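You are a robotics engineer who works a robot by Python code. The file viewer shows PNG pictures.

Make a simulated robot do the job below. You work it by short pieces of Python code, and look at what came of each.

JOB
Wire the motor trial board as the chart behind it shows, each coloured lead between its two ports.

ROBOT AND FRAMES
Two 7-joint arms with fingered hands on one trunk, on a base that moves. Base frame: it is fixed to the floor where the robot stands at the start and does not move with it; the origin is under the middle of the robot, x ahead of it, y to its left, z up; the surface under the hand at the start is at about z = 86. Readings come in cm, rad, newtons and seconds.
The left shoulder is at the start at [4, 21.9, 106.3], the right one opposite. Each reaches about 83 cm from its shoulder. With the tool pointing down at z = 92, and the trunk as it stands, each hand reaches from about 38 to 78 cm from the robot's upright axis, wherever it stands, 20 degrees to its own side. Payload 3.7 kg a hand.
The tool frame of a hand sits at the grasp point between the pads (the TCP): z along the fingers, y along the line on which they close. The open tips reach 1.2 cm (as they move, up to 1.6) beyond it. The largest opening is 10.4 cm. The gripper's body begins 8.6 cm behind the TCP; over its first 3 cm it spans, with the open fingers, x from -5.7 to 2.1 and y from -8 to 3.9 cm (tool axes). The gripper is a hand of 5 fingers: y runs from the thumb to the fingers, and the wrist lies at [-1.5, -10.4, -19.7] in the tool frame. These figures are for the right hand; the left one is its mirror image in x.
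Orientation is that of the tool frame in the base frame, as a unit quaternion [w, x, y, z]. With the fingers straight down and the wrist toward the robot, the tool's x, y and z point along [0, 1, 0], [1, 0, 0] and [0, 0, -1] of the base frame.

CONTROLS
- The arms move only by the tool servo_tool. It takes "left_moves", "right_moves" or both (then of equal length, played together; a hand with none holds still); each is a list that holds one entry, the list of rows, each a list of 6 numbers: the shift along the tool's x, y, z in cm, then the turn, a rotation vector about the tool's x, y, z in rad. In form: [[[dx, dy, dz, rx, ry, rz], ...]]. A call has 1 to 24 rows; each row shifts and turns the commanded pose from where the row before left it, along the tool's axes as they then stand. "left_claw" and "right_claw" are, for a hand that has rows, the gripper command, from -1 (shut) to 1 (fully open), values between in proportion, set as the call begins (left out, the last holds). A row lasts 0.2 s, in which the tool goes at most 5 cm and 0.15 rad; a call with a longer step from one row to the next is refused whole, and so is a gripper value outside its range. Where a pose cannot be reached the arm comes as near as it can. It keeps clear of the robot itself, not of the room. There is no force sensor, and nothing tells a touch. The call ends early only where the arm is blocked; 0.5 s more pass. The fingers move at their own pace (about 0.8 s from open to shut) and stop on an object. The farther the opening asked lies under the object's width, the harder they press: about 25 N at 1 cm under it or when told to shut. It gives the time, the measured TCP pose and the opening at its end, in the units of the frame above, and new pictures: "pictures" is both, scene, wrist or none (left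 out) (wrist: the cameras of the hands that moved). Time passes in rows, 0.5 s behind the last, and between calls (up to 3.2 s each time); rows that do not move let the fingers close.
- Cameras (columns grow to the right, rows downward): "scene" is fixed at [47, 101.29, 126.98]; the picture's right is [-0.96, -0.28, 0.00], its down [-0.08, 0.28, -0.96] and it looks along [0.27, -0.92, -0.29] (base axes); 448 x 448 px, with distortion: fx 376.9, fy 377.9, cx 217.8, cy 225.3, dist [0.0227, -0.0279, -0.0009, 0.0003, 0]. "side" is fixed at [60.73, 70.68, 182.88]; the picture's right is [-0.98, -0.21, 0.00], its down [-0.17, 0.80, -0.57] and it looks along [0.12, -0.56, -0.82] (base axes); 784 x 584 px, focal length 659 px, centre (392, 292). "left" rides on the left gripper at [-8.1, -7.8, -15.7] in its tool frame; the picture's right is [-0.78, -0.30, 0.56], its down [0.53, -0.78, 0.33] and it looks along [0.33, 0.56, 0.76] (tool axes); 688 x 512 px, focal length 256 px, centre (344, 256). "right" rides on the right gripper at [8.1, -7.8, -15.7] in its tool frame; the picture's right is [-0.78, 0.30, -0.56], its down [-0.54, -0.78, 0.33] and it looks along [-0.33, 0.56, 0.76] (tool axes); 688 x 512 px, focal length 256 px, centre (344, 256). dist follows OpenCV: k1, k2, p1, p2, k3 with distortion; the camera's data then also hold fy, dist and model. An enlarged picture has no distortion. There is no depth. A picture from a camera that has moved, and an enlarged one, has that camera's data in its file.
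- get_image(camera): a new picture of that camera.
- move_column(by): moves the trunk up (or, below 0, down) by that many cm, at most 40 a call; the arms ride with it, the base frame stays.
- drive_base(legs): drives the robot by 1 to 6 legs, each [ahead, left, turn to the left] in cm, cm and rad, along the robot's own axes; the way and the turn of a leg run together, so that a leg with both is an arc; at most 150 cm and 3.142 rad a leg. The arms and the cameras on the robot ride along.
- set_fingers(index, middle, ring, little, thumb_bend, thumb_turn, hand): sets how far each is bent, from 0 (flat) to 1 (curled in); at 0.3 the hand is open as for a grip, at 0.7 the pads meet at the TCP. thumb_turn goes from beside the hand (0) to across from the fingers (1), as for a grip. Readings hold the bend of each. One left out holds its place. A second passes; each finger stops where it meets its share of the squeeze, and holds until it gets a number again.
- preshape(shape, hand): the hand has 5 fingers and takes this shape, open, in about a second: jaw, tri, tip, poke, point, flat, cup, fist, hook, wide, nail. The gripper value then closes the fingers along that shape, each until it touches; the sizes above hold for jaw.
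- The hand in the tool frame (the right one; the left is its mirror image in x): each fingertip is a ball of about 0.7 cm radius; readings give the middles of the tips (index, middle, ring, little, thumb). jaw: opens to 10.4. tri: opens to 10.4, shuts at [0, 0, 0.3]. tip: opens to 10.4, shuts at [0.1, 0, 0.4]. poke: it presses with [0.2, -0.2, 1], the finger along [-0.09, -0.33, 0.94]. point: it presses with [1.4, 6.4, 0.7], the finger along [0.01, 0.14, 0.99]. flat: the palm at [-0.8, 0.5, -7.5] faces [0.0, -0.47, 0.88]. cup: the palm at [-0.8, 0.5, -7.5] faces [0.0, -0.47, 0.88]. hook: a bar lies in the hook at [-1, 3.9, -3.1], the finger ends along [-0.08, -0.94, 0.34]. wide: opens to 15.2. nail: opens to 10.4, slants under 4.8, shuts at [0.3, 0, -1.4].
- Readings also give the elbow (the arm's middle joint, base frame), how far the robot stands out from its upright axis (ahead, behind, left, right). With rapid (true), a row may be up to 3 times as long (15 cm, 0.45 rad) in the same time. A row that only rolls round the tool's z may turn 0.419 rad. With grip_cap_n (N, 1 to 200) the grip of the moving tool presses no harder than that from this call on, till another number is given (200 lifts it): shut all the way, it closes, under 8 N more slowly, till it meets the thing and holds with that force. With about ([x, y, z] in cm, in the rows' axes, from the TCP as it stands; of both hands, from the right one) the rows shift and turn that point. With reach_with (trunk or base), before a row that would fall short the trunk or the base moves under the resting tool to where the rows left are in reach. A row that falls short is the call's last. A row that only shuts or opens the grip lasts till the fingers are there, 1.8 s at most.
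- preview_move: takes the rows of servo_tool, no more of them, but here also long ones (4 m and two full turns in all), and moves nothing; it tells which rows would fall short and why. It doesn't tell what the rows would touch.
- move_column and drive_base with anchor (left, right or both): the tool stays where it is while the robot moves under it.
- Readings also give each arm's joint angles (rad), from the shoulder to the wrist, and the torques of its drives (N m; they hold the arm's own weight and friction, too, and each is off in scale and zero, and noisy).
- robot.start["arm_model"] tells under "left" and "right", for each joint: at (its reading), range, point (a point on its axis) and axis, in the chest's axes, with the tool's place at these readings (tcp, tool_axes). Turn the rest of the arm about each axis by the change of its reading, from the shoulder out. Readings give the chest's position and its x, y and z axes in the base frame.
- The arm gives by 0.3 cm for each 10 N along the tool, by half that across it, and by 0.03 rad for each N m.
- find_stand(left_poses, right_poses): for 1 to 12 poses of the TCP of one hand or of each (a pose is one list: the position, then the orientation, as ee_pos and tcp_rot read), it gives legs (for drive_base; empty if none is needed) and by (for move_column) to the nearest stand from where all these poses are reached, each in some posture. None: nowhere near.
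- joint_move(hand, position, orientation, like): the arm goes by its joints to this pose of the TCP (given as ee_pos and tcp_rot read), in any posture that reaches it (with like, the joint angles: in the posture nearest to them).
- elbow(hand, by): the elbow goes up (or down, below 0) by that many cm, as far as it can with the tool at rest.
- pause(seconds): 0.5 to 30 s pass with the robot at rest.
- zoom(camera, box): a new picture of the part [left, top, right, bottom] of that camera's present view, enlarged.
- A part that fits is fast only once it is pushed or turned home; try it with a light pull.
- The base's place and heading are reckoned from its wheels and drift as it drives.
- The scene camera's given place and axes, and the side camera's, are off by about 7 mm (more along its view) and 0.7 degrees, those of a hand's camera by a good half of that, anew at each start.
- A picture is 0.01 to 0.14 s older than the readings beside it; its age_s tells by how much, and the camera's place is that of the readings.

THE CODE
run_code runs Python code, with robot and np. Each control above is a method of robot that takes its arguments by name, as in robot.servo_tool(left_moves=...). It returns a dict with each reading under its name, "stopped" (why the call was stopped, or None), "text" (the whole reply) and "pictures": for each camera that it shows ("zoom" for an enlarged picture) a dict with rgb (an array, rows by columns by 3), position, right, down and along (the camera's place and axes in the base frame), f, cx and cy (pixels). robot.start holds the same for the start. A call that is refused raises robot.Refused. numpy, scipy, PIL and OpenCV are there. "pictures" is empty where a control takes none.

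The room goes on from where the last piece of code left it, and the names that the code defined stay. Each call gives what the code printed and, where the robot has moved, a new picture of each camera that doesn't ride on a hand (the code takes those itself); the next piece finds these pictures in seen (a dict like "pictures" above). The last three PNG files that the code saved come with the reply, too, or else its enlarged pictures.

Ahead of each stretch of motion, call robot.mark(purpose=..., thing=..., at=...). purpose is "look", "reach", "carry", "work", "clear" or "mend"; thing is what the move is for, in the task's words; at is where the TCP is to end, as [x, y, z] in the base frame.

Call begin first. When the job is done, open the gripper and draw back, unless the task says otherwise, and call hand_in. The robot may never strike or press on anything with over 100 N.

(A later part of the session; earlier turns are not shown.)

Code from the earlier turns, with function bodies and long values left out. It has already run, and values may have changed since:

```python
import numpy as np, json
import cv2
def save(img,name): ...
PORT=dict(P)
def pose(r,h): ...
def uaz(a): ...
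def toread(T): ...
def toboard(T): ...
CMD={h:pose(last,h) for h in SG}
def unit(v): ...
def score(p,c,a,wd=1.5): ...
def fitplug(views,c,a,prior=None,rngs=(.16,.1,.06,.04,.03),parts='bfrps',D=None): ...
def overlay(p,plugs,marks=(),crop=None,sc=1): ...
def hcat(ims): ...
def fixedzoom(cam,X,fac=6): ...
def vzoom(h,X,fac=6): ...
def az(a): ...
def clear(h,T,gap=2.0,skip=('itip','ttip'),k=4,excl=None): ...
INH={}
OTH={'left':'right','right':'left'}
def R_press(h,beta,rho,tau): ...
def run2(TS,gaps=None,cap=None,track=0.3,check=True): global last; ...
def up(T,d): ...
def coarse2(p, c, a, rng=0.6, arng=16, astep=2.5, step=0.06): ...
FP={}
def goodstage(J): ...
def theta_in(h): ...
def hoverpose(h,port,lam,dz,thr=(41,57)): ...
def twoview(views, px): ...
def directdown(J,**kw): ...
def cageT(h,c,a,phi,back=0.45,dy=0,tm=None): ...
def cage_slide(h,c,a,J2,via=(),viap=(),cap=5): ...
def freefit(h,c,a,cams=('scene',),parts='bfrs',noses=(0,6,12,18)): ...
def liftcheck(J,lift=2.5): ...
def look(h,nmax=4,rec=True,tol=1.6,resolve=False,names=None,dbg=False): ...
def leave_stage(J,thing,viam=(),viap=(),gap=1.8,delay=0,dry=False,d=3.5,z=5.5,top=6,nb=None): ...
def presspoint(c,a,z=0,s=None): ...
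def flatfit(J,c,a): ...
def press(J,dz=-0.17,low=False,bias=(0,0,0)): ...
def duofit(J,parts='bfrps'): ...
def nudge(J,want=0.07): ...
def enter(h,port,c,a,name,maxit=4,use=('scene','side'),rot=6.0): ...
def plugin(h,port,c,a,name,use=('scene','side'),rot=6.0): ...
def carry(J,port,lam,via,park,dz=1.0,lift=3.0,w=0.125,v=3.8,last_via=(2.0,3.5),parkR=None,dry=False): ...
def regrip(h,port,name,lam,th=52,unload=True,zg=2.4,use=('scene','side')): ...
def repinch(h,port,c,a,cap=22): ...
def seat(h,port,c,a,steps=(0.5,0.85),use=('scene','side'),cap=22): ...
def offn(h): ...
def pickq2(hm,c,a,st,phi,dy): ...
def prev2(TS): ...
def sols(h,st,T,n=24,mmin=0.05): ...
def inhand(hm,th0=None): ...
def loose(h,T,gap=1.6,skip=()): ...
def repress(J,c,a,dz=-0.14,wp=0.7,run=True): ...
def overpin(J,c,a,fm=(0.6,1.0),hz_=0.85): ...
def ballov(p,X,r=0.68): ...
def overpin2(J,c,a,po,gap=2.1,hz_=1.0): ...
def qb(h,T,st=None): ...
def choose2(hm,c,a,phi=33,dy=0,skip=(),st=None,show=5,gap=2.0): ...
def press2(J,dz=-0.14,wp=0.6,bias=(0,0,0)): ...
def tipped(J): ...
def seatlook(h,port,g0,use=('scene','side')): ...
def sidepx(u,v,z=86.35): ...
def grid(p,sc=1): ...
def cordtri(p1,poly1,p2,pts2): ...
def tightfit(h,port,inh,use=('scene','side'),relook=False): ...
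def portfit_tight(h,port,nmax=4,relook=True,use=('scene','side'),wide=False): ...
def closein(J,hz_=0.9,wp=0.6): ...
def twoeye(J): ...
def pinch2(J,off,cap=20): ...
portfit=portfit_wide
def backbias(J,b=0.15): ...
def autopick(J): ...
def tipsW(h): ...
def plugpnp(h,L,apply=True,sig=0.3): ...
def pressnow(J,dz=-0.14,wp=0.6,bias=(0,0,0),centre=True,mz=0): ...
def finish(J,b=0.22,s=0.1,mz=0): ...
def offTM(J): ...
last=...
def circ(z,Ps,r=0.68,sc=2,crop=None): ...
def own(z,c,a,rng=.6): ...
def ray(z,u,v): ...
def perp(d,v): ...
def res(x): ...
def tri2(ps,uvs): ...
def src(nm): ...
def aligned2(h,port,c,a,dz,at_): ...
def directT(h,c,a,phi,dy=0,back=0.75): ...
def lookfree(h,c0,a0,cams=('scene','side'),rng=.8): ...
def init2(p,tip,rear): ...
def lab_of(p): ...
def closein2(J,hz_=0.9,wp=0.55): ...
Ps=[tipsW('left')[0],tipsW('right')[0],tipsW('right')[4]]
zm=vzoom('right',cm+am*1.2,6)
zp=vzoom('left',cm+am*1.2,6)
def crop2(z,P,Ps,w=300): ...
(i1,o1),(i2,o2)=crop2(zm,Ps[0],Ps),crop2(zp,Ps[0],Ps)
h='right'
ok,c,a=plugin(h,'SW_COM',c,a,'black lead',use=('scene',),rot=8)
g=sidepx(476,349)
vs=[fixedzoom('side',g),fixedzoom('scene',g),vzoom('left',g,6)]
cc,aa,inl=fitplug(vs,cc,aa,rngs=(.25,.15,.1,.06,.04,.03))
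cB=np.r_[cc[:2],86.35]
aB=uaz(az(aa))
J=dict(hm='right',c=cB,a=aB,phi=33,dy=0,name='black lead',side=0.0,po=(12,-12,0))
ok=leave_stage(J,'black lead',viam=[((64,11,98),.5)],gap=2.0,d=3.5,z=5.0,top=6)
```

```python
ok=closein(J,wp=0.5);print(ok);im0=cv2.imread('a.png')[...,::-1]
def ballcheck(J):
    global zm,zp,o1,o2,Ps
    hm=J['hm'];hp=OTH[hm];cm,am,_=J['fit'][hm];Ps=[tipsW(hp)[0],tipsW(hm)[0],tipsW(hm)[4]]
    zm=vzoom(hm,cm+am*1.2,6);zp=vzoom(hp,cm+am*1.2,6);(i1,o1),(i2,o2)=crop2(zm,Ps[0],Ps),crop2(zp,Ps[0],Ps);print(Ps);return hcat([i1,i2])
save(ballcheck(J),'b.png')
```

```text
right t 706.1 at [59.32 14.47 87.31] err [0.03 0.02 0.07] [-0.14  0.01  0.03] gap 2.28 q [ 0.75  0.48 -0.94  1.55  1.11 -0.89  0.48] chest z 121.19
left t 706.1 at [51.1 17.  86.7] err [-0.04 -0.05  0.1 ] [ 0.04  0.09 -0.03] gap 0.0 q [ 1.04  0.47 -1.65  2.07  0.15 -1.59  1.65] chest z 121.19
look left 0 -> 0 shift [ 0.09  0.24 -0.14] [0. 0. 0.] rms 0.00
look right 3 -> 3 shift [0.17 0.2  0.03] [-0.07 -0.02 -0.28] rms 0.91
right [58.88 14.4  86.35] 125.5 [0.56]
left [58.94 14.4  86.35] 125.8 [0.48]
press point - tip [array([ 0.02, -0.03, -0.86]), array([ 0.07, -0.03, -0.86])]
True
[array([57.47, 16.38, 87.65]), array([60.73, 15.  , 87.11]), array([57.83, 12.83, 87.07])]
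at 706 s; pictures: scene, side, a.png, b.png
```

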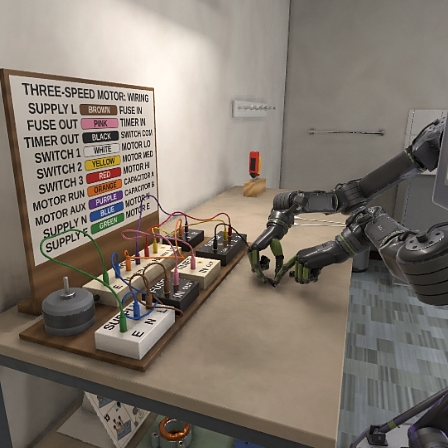

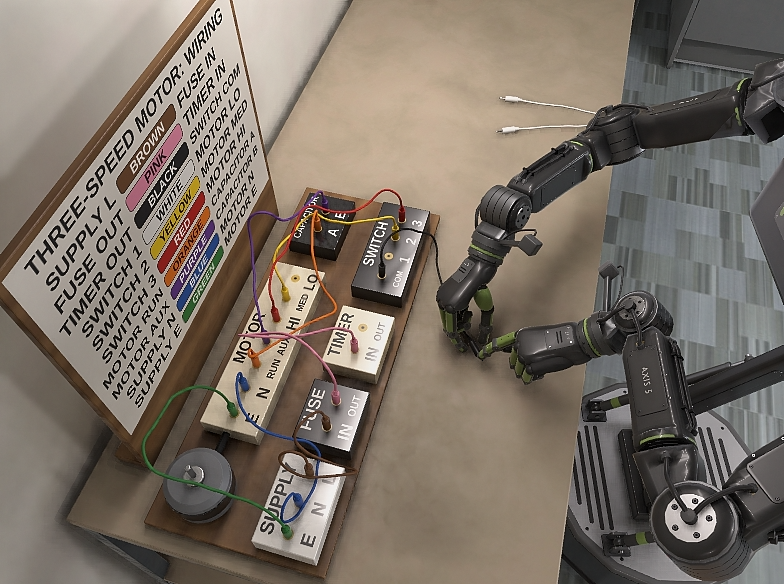

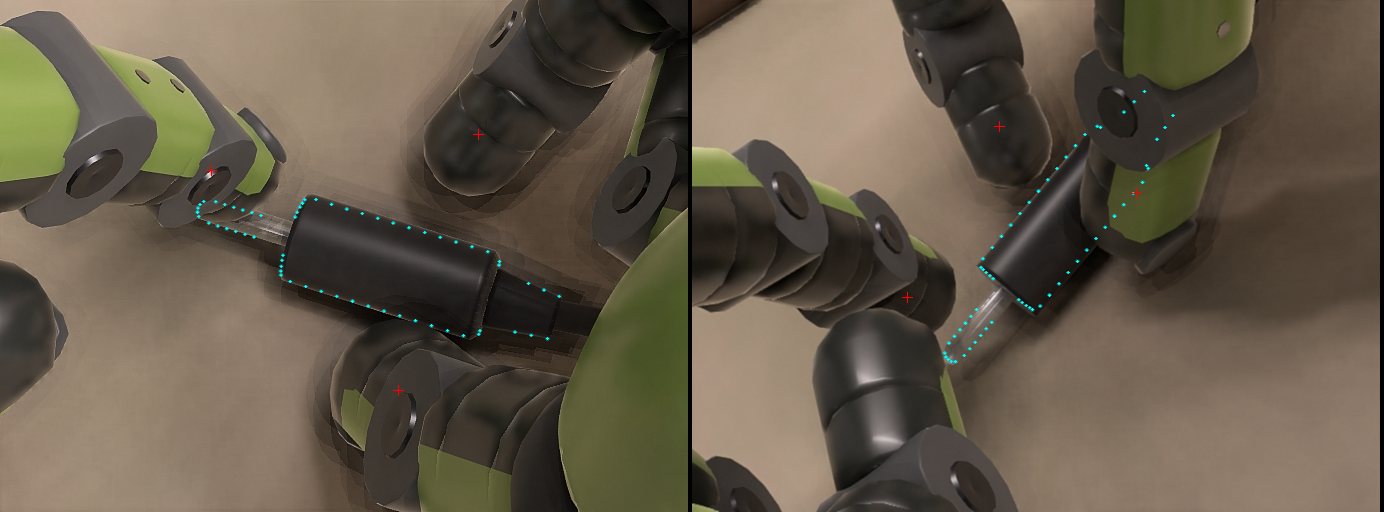

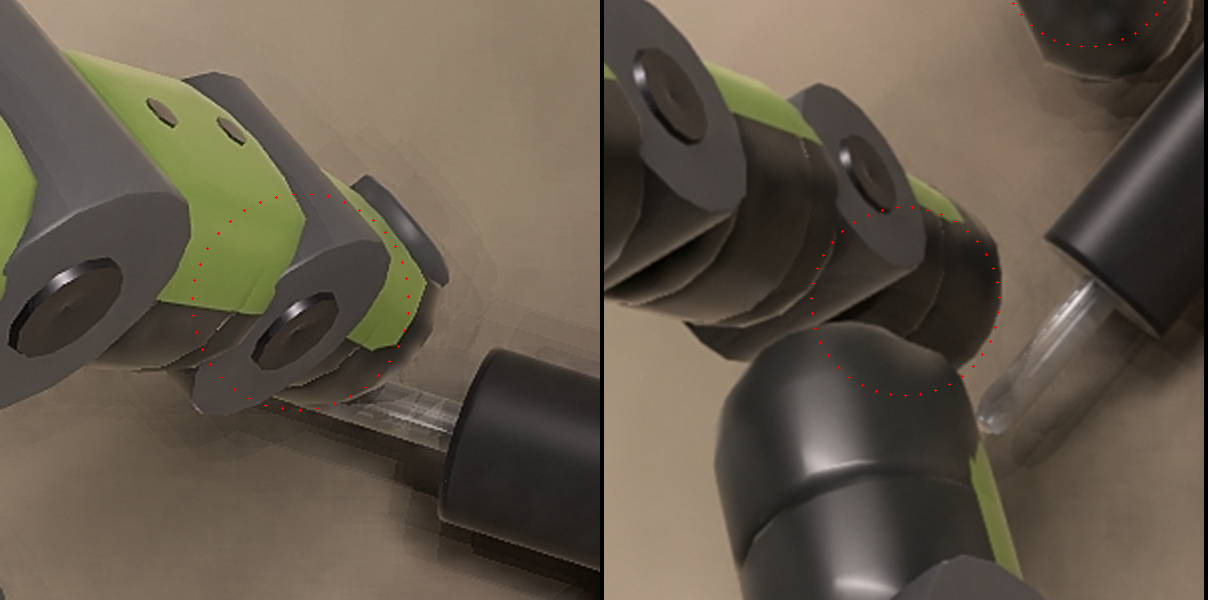

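```python
save(im0,'a.png');INH['right']=(np.array([0.5,-0.1,0.79]),unit(np.array([0.68,-0.01,0.73])))
ok=finish(J,b=0.09,s=0.1,mz=0.0);print(J['off'],J['along'])
```

```text
presser by [-0.09  0.   -1.  ] main by [-0.06  0.06 -0.18]
left t 707.4 at [51.13 17.11 85.68] err [0.08 0.06 0.07] [-0.03 -0.   -0.04] gap 0.0 q [ 1.02  0.47 -1.66  2.05  0.12 -1.58  1.66] chest z 121.13
right t 707.4 at [59.36 14.44 87.29] err [ 0.14 -0.07  0.24] [-0.19 -0.09  0.01] gap 2.03 q [ 0.75  0.48 -0.94  1.55  1.11 -0.89  0.47] chest z 121.13
look left 0 -> 0 shift [ 0.09  0.24 -0.14] [0. 0. 0.] rms 0.00
look right 3 -> 3 shift [0.15 0.06 0.02] [-0.09  0.02 -0.4 ] rms 0.83
plug [58.69 14.5  86.72] az 126.4 [0.59] | axis - tips [-0.17 -0.13 -0.02] along 0.87 yaw -0.6 presser [0.17 0.1  0.54]
[58.68 14.49 86.76] az 125.9 nose 17.5 [0.55 0.52] axis-tips [-0.19 -0.13  0.03] along 0.86
nose 19.9 az 124.3 [array([0.54]), array([0.51])] planes 31 deg apart axis - tips [-0.23 -0.12  0.09] along 0.84
right t 708.3 at [59.12 14.48 87.1 ] err [0.   0.06 0.05] [-0.14  0.01  0.03] gap 0.75 q [ 0.75  0.48 -0.94  1.55  1.11 -0.89  0.48] chest z 121.13
tips [0.11 1.25 0.4 ] [ 0.1  -1.24  0.28] apart 2.49
right t 709.5 at [59.28 14.35 89.42] err [ 0.16 -0.07 -0.13] [-0.14  0.01  0.03] gap 0.71 q [ 0.78  0.5  -0.93  1.6   1.11 -0.93  0.52] chest z 121.19
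left t 709.5 at [48.83 16.65 89.59] err [-0.12  0.05 -0.02] [-0.05  0.16 -0.04] gap 0.0 q [ 1.06  0.47 -1.63  2.19  0.18 -1.72  1.66] chest z 121.19
tips [0.14 1.   0.37] [-0.01 -1.07  0.36] apart 2.08
in hand [0.57 0.04 0.95] [ 0.64 -0.09  0.77] th 50 along 0.77 [0.52]
picked True
[-0.17 -0.13 -0.02] 0.8744220303750001
at 710 s; pictures: scene, side, a.png
```

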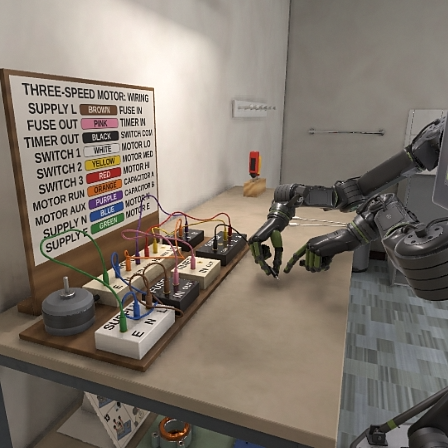

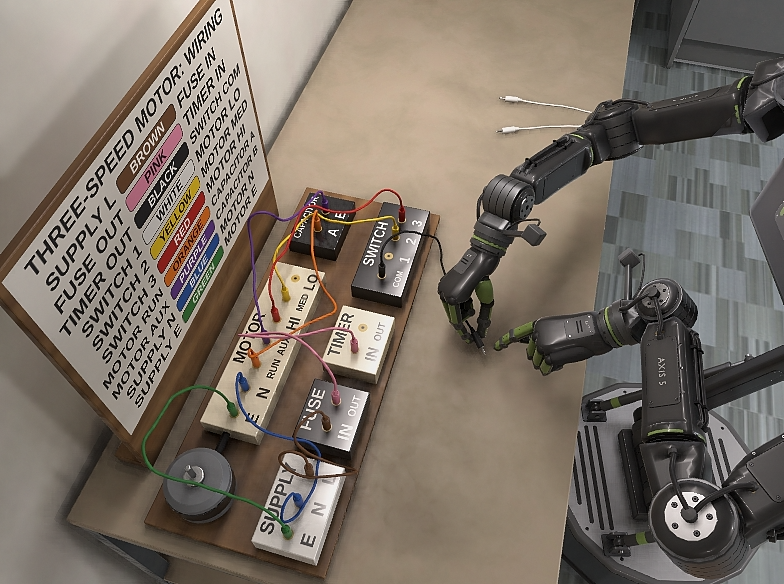

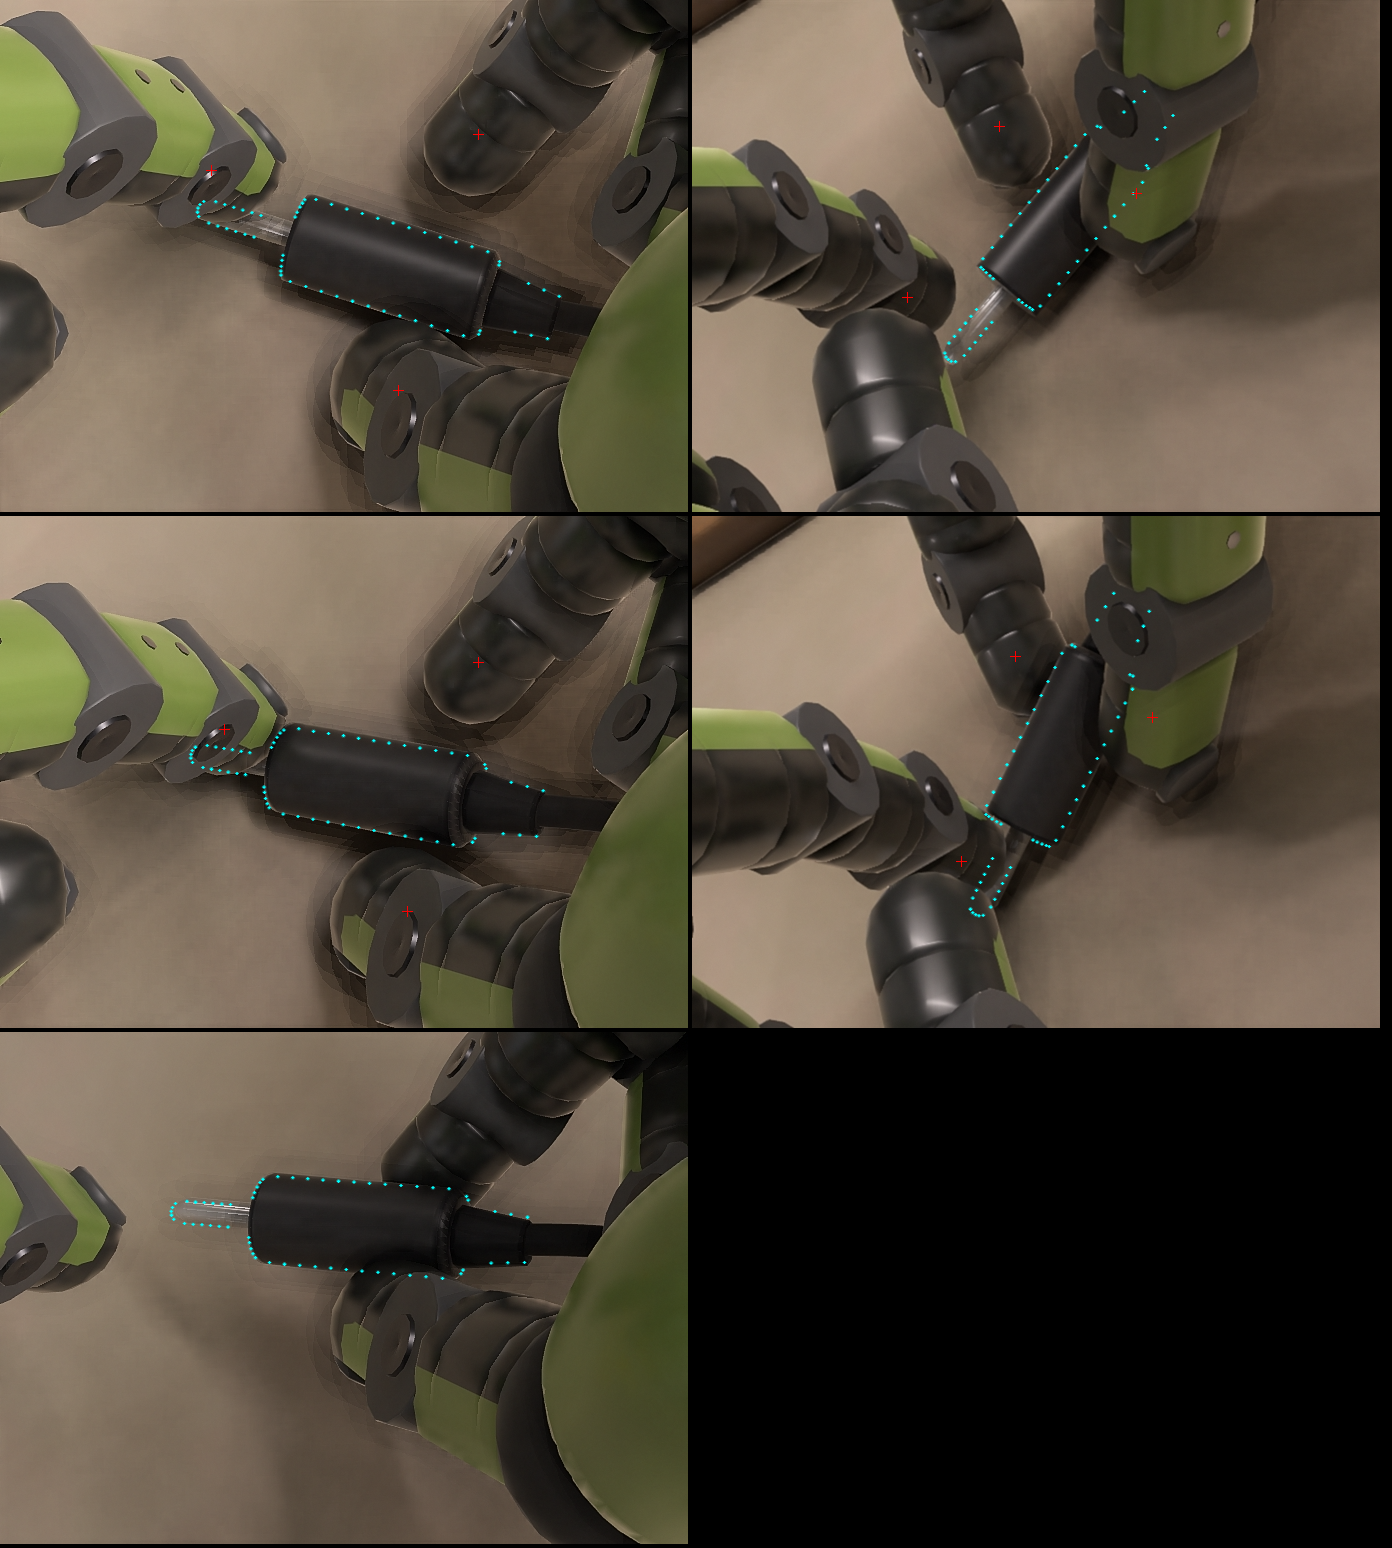

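```python
for l in(166,174,182,190):
    H=hoverpose(h,'TIM_OUT',l,1.0);print(l,[round(float(qb(h,up(H,z))),2) for z in(0,-3.6)],clear(h,up(H,-2.5),1.7,k=3))
ok=carry(J,'TIM_OUT',176,via=[((63.5,15,96.5),.4),((70,16,99),.85)],park=[-2,13,10],parkR=R_press('left',-30,-12,0),lift=3,v=3.4,last_via=(2.0,2.6))
if ok:
    print(last['right_elbow']);c,a,im=portfit(h,'TIM_OUT');save(im,'a.png')
```

```text
166 [0.68, 0.65] [(0.74, 'iDIP', 'plug TIM_IN'), (0.77, 'iDIP', 'plug TIM_IN'), (1.12, 'ttip', 'TIM_OUT')]
174 [0.71, 0.69] [(0.94, 'iDIP', 'plug TIM_IN'), (0.99, 'iDIP', 'plug TIM_IN'), (1.12, 'ttip', 'TIM_OUT')]
182 [0.73, 0.7] [(1.12, 'ttip', 'TIM_OUT'), (1.21, 'iDIP', 'plug TIM_IN'), (1.27, 'iDIP', 'plug TIM_IN')]
190 [0.68, 0.62] [(1.12, 'ttip', 'TIM_OUT'), (1.47, 'itip', 'TIM_OUT'), (1.51, 'iDIP', 'plug TIM_IN')]
clear at seat [(1.16, 'iDIP', 'plug TIM_IN'), (1.21, 'iDIP', 'plug TIM_IN'), (1.26, 'ttip', 'TIM_OUT')] q 0.72
rows 14
  hands apart min [8.9 3.2] at [0 0] room {'right': ((1.73, 'iDIP', 'plug TIM_IN'), 13), 'left': ((6.56, 'mDIP', 'table'), 0)}
right t 713.6 at [77.16 17.49 95.39] err [0.17 0.   0.08] [-0.1   0.03  0.13] gap 0.48 q [ 1.19  0.29 -1.25  1.16  0.93 -0.66 -0.61] chest z 121.46
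left t 713.6 at [46.84 29.73 99.52] err [-0.05  0.13 -0.08] [ 0.17 -0.09  0.06] gap 0.0 q [ 1.47  1.27 -1.64  2.3   1.04 -0.67  0.52] chest z 121.46
tips [0.14 1.   0.37] [-0.14 -1.09  0.24] apart 2.11
[47.54, -17.53, 110.68]
look right 2 -> 2 shift [-0.13 -0.04 -0.06] [-0.07 -0.04 -0.3 ] rms 0.98
in hand [0.62 0.01 0.93] [ 0.6  -0.05  0.8 ] th 53 off [ 0.09  0.1  -0.06] along 0.87 [0.69 0.59 0.25] 
 tip-port [-0.01  0.01  1.15] axis [ 0.05  0.03 -1.  ]
at 714 s; pictures: scene, side, a.png
```

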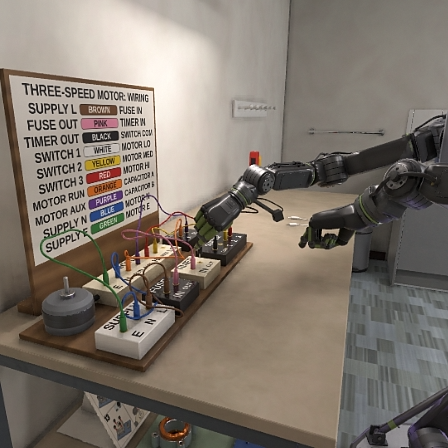

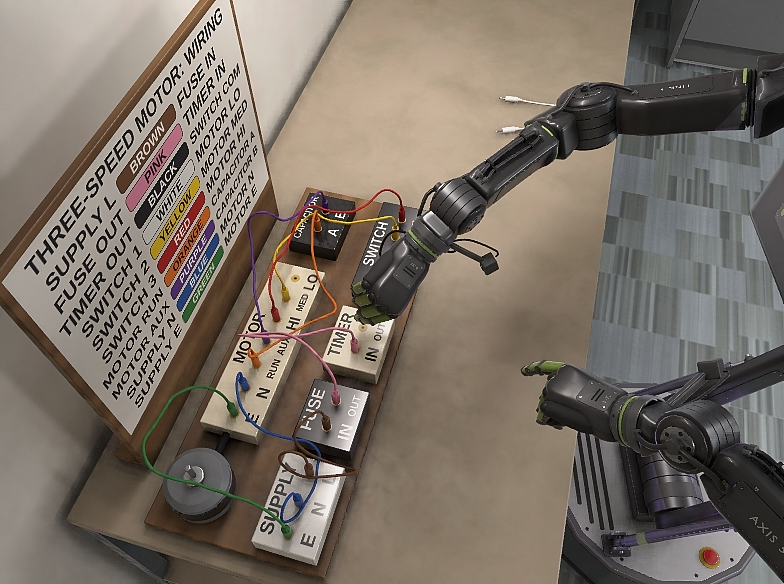

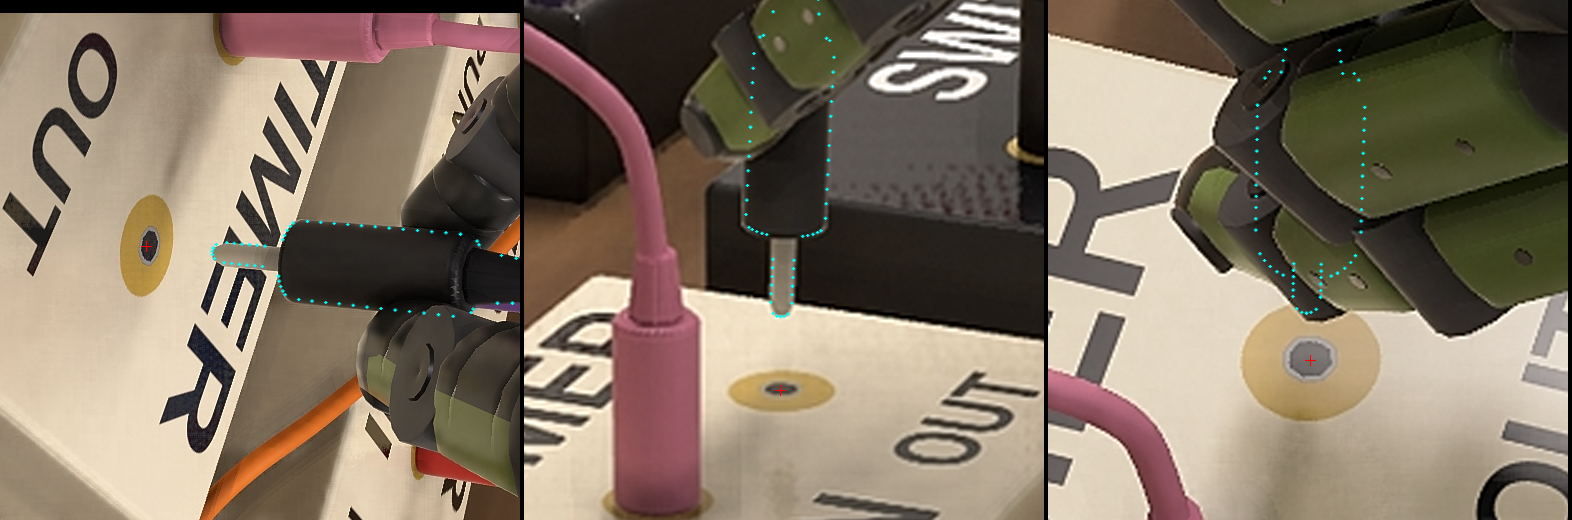

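```python
ok,c,a=plugin(h,'TIM_OUT',c,a,'black lead',use=('scene',),rot=8)
save(hcat([robot.get_image(camera=k)['pictures'][k]['rgb'] for k in ('left','right')]),'b.png')
```

```text
right t 714.3 at [77.08 17.45 94.48] err [ 0.03 -0.03  0.09] [-0.07  0.02  0.09] gap 0.48 q [ 1.18  0.29 -1.25  1.15  0.92 -0.64 -0.61] chest z 121.46
look right 1 -> 2 shift [-0.07  0.02  0.03] [-0.03  0.   -0.36] rms 0.83
in hand [0.63 0.   0.92] [ 0.59 -0.05  0.8 ] th 53 off [ 0.11  0.09 -0.08] along 0.87 [0.62 0.61] 
 tip-port [-0.04 -0.01  0.21] axis [ 0.06  0.02 -1.  ]
right t 714.9 at [77.08 17.51 93.98] err [-0.    0.02  0.25] [-0.07 -0.09  0.09] gap 0.48 q [ 1.17  0.28 -1.25  1.14  0.92 -0.63 -0.61] chest z 121.46
look right 1 -> 2 shift [-0.08 -0.04 -0.07] [-0.01  0.04 -0.32] rms 0.91
in hand [1.1  0.1  0.72] [ 0.41 -0.16  0.9 ] th 66 off [ 0.77  0.28 -0.3 ] along 0.80 [0.61 0.59] 
 tip-port [-0.02 -0.1  -0.39] axis [ 0.25 -0.11 -0.96]
right t 718.0 at [78.02 17.34 92.77] err [0.03 0.24 0.5 ] [0.04 0.01 0.13] gap 0.0 q [ 1.16  0.26 -1.26  1.07  0.97 -0.59 -0.68] chest z 121.28
look right 0 -> 2 shift [-0.05 -0.06 -0.1 ] [-0.01 -0.   -0.21] rms 0.83
  gap -0.06 top leans [-2.3  2.8] [0.3  0.39] off [-0.81  0.33 -0.05] along 0.71 read-cmd [0.03 0.24 0.5 ] fgap 0.0 | others [(np.float64(-0.06), np.float64(0.3)), (np.float64(-0.06), np.float64(0.27)), (np.float64(0.21), np.float64(0.2)), (np.float64(0.28), np.float64(0.2)), (np.float64(0.45), np.float64(0.23)), (np.float64(0.54), np.float64(0.2)), (np.float64(0.84), np.float64(0.23))]
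right t 719.1 at [77.91 17.32 93.34] err [-0.11 -0.    0.04] [-0.28  0.03  0.01] gap 0.0 q [ 1.17  0.27 -1.25  1.08  0.96 -0.61 -0.67] chest z 121.3
look right 0 -> 2 shift [-0.13 -0.07 -0.12] [-0.05 -0.06 -0.25] rms 1.03
  gap 0.70 top leans [-4.   6.1] [0.55 0.23] off [-0.94  0.48 -0.12] along 0.51 read-cmd [-0.11  0.    0.04] fgap 0.0 | others [(np.float64(0.7), np.float64(0.55)), (np.float64(-0.08), np.float64(0.36)), (np.float64(0.22), np.float64(0.34)), (np.float64(0.4), np.float64(0.32)), (np.float64(0.55), np.float64(0.32)), (np.float64(0.54), np.float64(0.41)), (np.float64(0.81), np.float64(0.34))]
entered True gap 0.70 ['CAP_B', 'M_AUX', 'M_RUN', 'CAP_A', 'SUP_E', 'M_E', 'SW_2', 'M_MED', 'SUP_N', 'M_N', 'FUSE_IN', 'SUP_L', 'SW_3', 'M_HI', 'TIM_IN', 'FUSE_OUT', 'SW_COM']
at 719 s; pictures: scene, side, a.png, b.png
```

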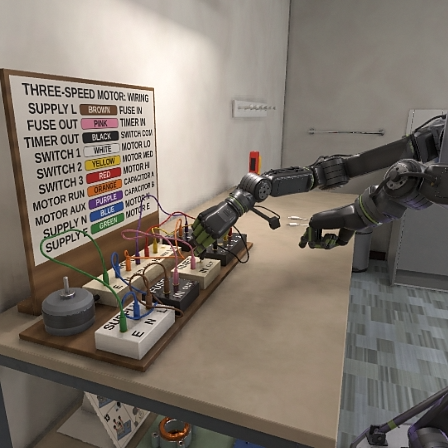

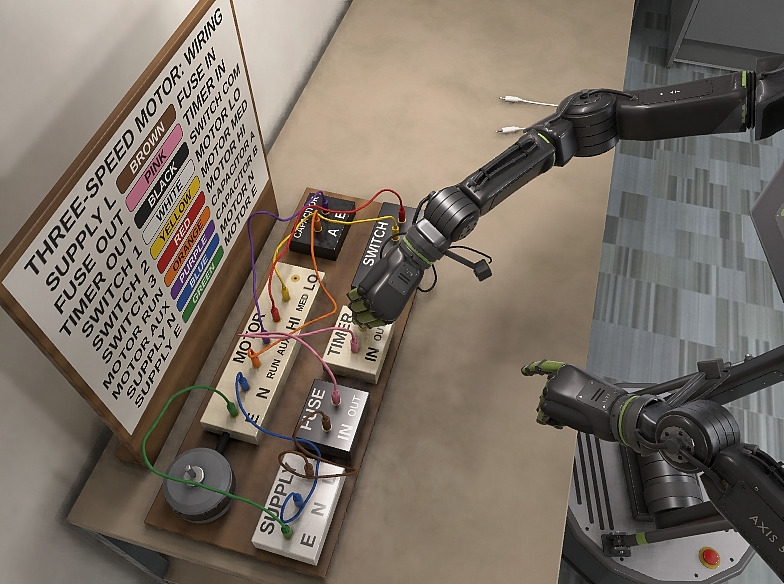

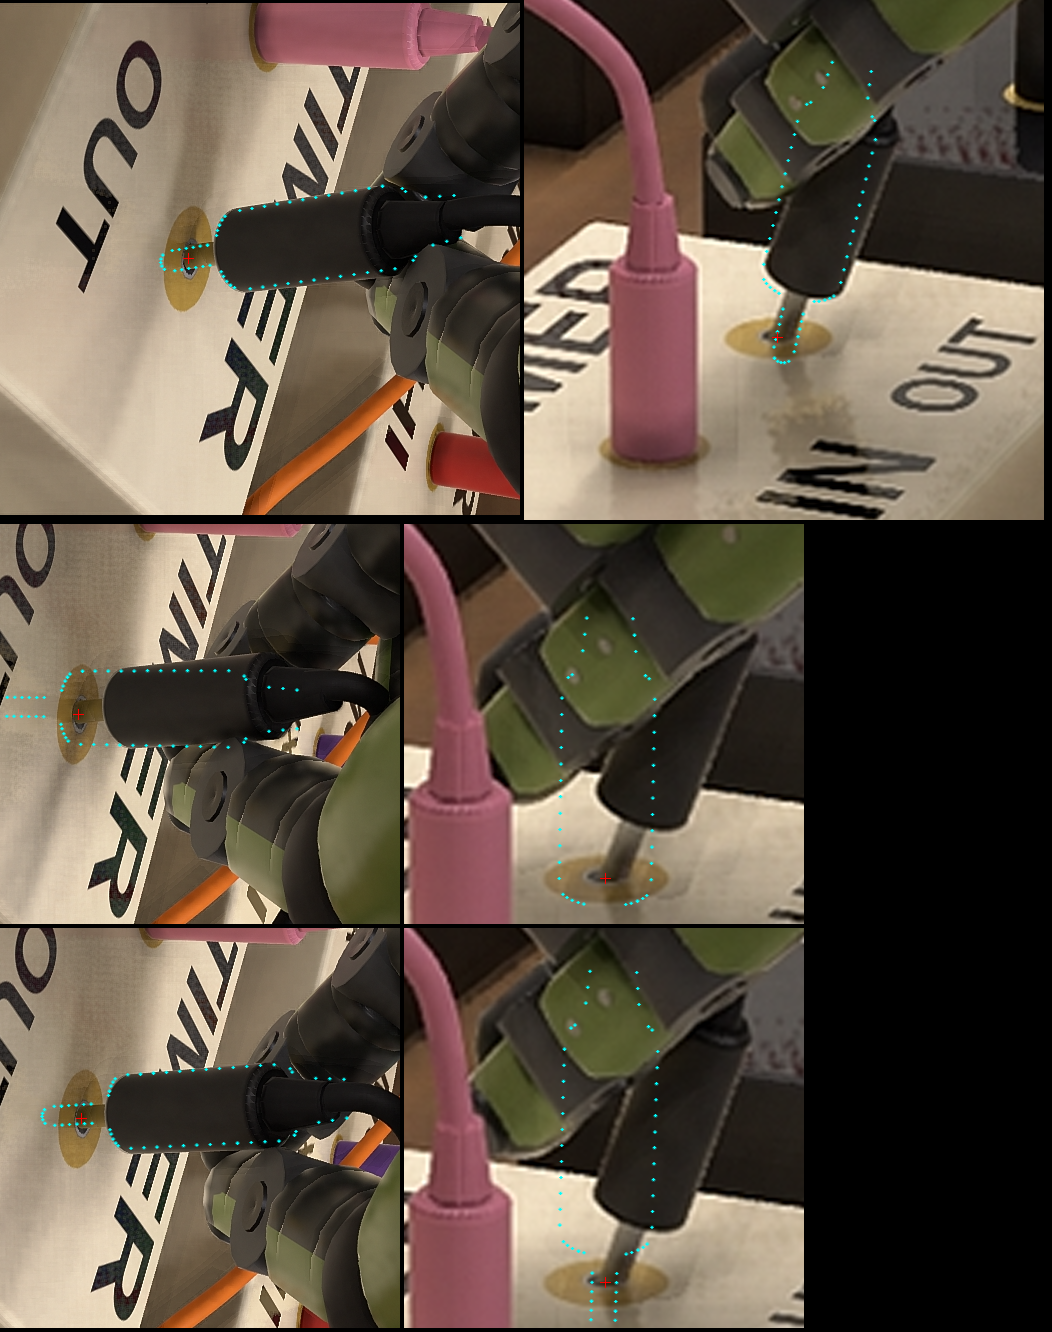

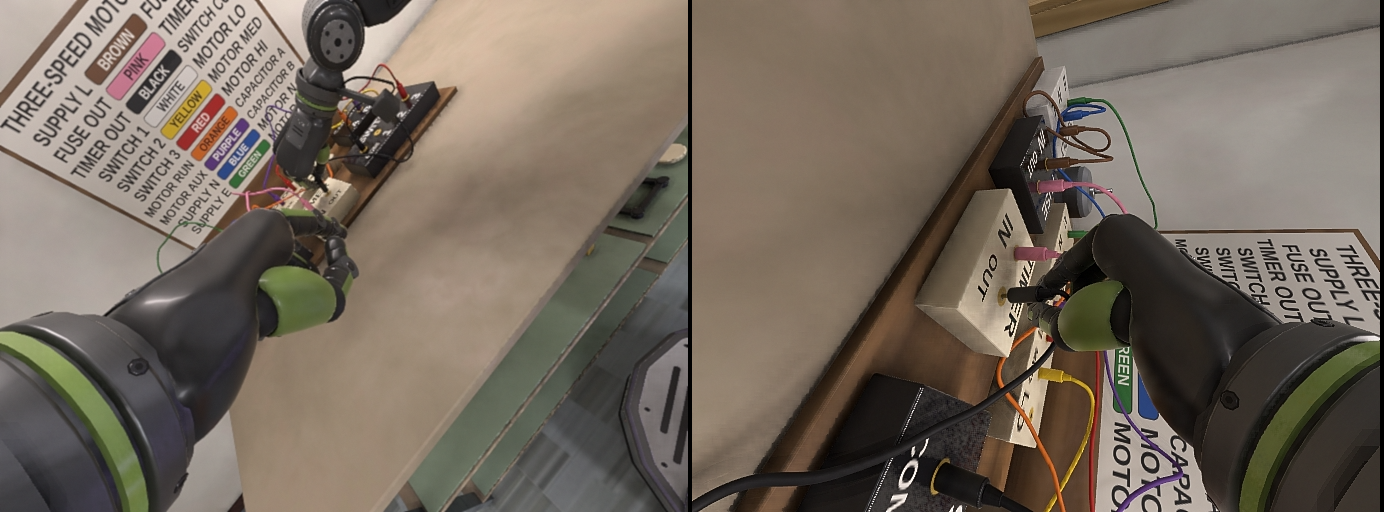

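```python
P_=PORT['TIM_OUT'];look(h,3,rec=False,tol=1.2);look('left',4,rec=False)
vs=[vzoom(h,P_+[-.6,0,2.5],4.5),fixedzoom('scene',P_+[0,0,3]),vzoom('left',P_+[0,0,3],6)]
a_=unit(np.array([.36,-.1,-.93]));c_=P_+[0,0,-.35]-2.75*a_
cc,aa,inl=fitplug(vs,c_,a_,rngs=(.2,.14,.1,.06,.04,.03));print(cc,aa,inl,'tip',cc+2.75*aa-P_,np.degrees(np.arccos(-aa[2])))
mk=[tipsW(h)[0],tipsW(h)[4]];print([m-P_ for m in mk],last['right_fingertips'])
save(overlay(vs[0],[(cc,aa)],mk,sc=1.6),'a.png');save(hcat([overlay(vs[1],[(cc,aa)],mk,crop=(cc,330),sc=2),overlay(vs[2],[(cc,aa)],mk,crop=(cc,330),sc=1.6)]),'b.png')
save(vzoom('left',P_+[-3,-4,4],3)['rgb'],'c.png')
```

```text
look right 1 -> 2 shift [-0.19 -0.09 -0.08] [-0.03 -0.   -0.54] rms 1.45
look left 1 -> 1 shift [ 0.07  0.19 -0.13] [-0.05 -0.01 -0.1 ] rms 0.30
[76.32 16.84 92.51] [ 0.37 -0.12 -0.92] [0.21 0.67 0.3 ] tip [ 0.07 -0.16 -0.35] 22.77706043671275
[array([0.63, 0.19, 2.52]), array([ 0.72, -0.55,  2.9 ])] [[0.2, 0.51, 0.36], [-0.78, -0.16, -5.93], [-2.48, -0.35, -6.52], [-3.65, -0.61, -7.12], [-0.19, -0.19, 0.12]]
at 719 s; pictures: a.png, b.png, c.png
```

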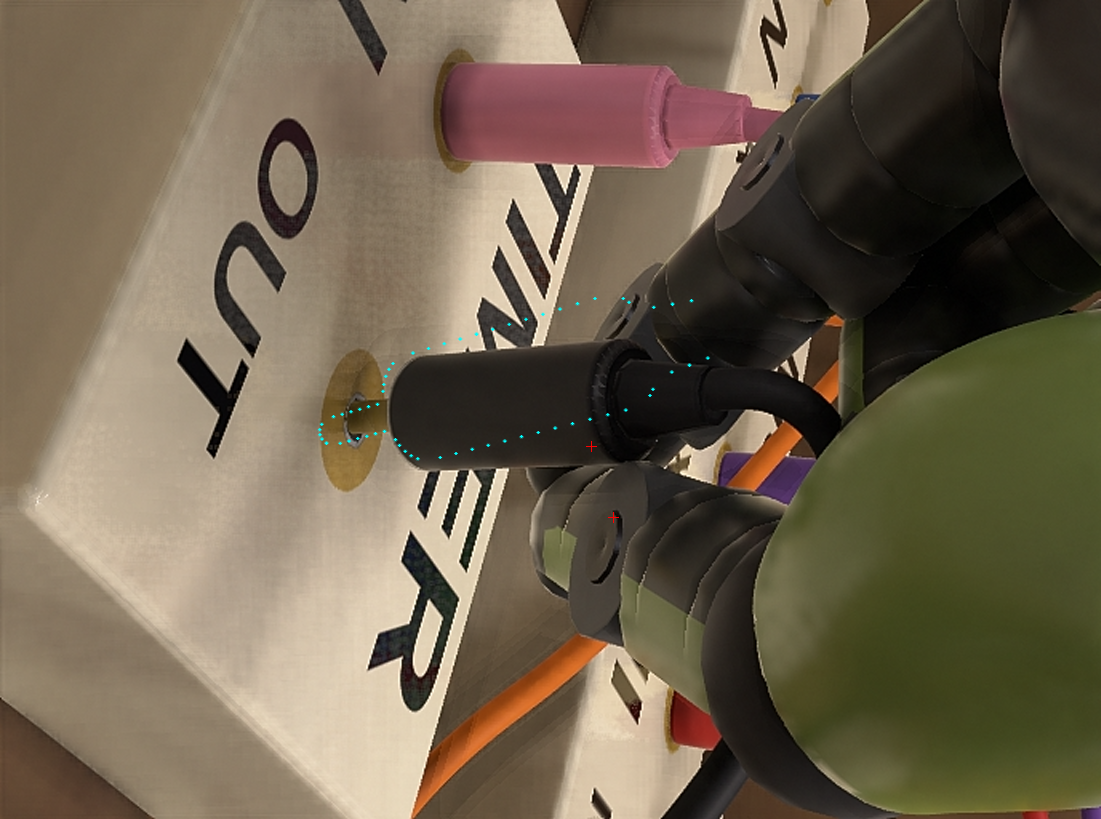

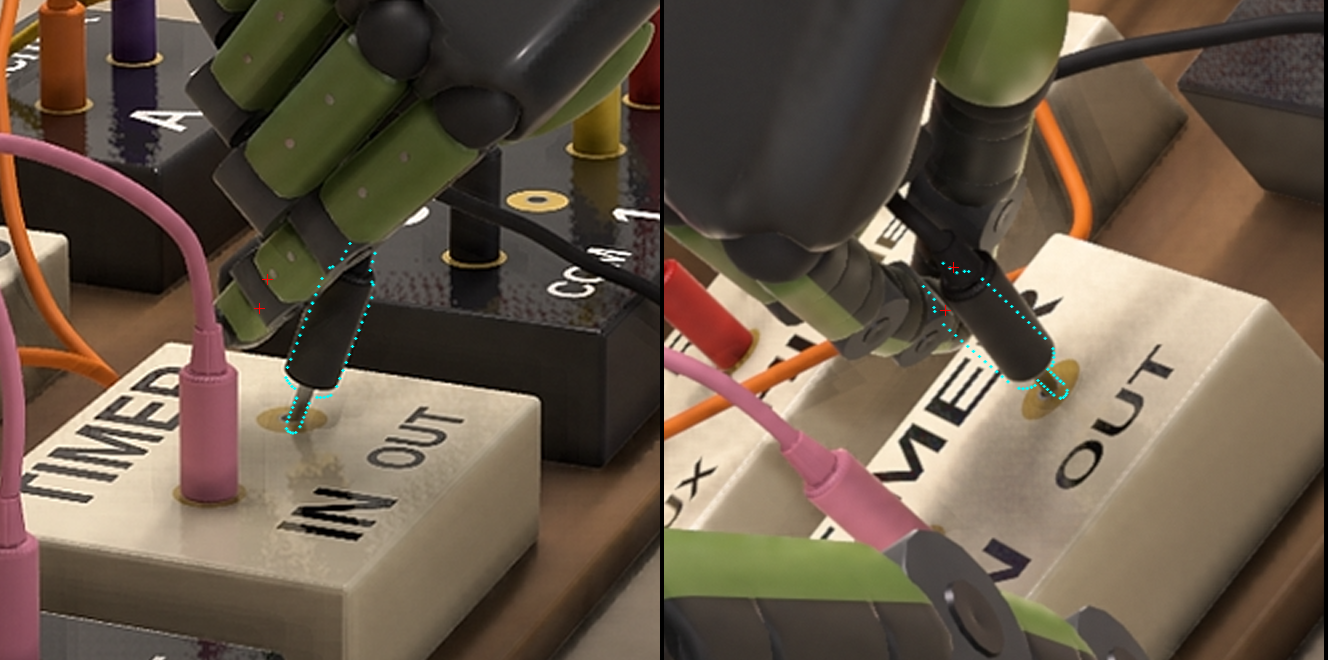

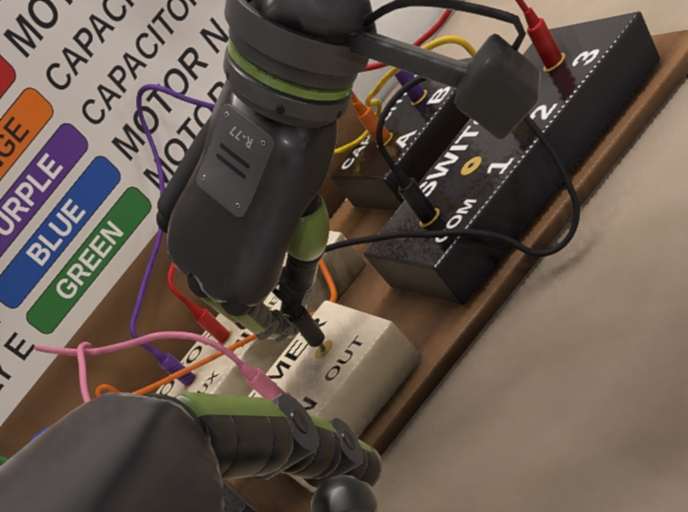

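```python
C=toboard(CMD[h]);print(C[0],toboard(pose(last,h))[0])
robot.mark(purpose='mend',thing='black lead into TIMER OUT',at=(C[0]+[-0.8,0.1,0]).tolist())
run2({h:[toread(C)]*2+[toread(up(C,np.array([-0.8,0.1,0.0])*f)) for f in(.5,1)]},gaps={h:1.7},cap=20,track=0,check=False)
def leanfit(h,port,a_,dep=0.35,use_left=True):
    P_=PORT[port];look(h,3,rec=False,tol=1.2);vs=[vzoom(h,P_+[-.3,0,2.2],5),fixedzoom('scene',P_+[0,0,3])]
    best=[]
    for tx in np.arange(-.5,.61,.05):
        for ty in np.arange(-.4,.41,.05):
            a=unit(np.array([tx,ty,-1.]))
            for d in(dep-.2,dep,dep+.2,dep+.45):
                c=P_+(d-2.75)*a;best.append((sum(score(p,c,a,2.5) for p in vs),c,a))
    best.sort(key=lambda t:-t[0]);R_=[fitplug(vs,c,a,rngs=(.08,.06,.04,.03)) for _,c,a in best[:9:3]];cc,aa,inl=max(R_,key=lambda r:r[2].sum())
    mk=[tipsW(h)[0],tipsW(h)[4]];g=(mk[0]+mk[1])/2;e=cc-g
    print(cc,aa,inl,'tip',cc+2.75*aa-P_,'lean %.0f'%np.degrees(np.arccos(-aa[2])),'\n tips',[m-P_ for m in mk],'axis - tips',e-(e@aa)*aa,'along %.2f'%(e@aa),'gap',last[h+'_finger_gap'])
    save(hcat([overlay(vs[0],[(cc,aa)],mk),overlay(vs[1],[(cc,aa)],mk,crop=(cc,256),sc=2.2)]),'a.png');return cc,aa
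cc,aa=leanfit(h,'TIM_OUT',aa)
```

```text
[78.04 16.39 93.15] [77.93 16.39 93.19]
right t 721.0 at [77.13 17.38 93.53] err [-0.09 -0.04  0.23] [-0.04 -0.09 -0.02] gap 1.85 q [ 1.16  0.28 -1.25  1.13  0.92 -0.62 -0.63] chest z 121.3
look right 0 -> 2 shift [-0.13  0.05 -0.06] [-0.02 -0.   -0.28] rms 0.84
[76.19 17.16 92.56] [ 0.4  -0.19 -0.9 ] [0.7  0.77] tip [ 0.03 -0.02 -0.23] lean 26 
 tips [array([0.2 , 1.4 , 2.68]), array([-0.08, -1.79,  2.53])] axis - tips [-1.02  0.64 -0.59] along -0.25 gap 1.85
at 721 s; pictures: scene, side, a.png
```

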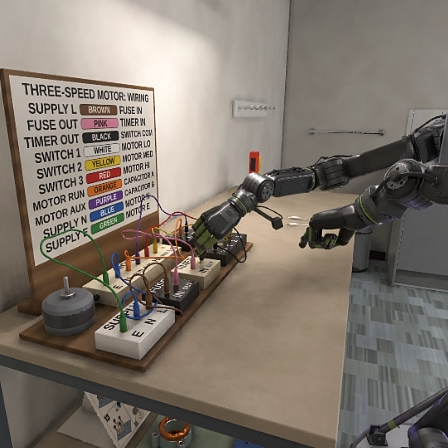

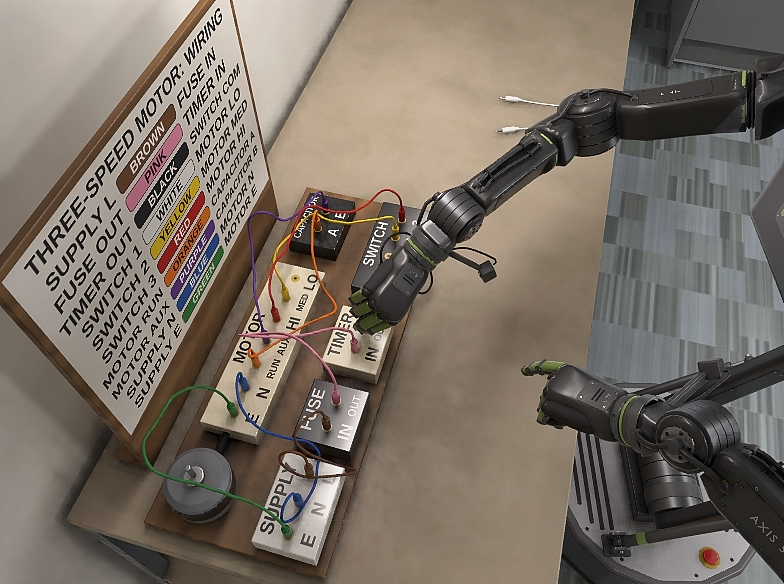

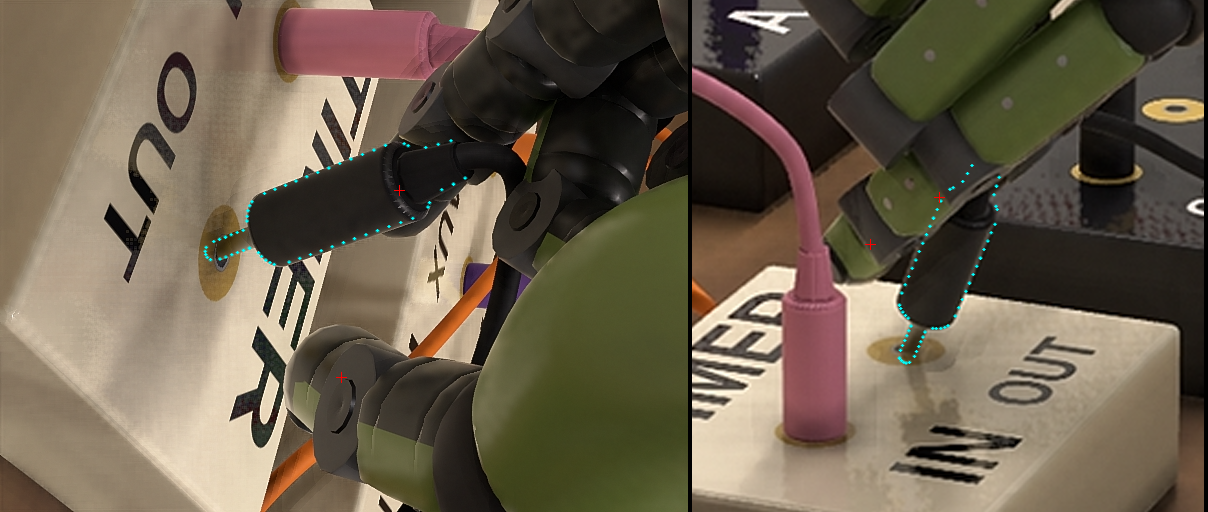

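```python
C=toboard(CMD[h])
run2({h:[toread(up(C,d)) for d in([-.2,.3,-.05],[-.6,.48,-.1],[-1.0,.5,-.1],[-1.25,.48,-.1])]},track=0,check=False)
cc,aa=leanfit(h,'TIM_OUT',aa,dep=0.25)
```

```text
right t 722.3 at [75.84 17.74 93.42] err [-0.13 -0.15  0.22] [-0.04 -0.09 -0.02] gap 1.85 q [ 1.14  0.29 -1.25  1.19  0.85 -0.64 -0.56] chest z 121.3
look right 0 -> 1 shift [ 0.05 -0.01 -0.09] [ 0.    0.02 -0.02] rms 0.54
[75.94 17.39 92.32] [ 0.5  -0.29 -0.82] [0.61 0.69] tip [ 0.05 -0.08 -0.25] lean 35 
 tips [array([-1.03,  1.88,  2.56]), array([-1.29, -1.32,  2.41])] axis - tips [-0.25  0.5  -0.33] along 0.19 gap 1.85
at 727 s; pictures: scene, side, a.png
```

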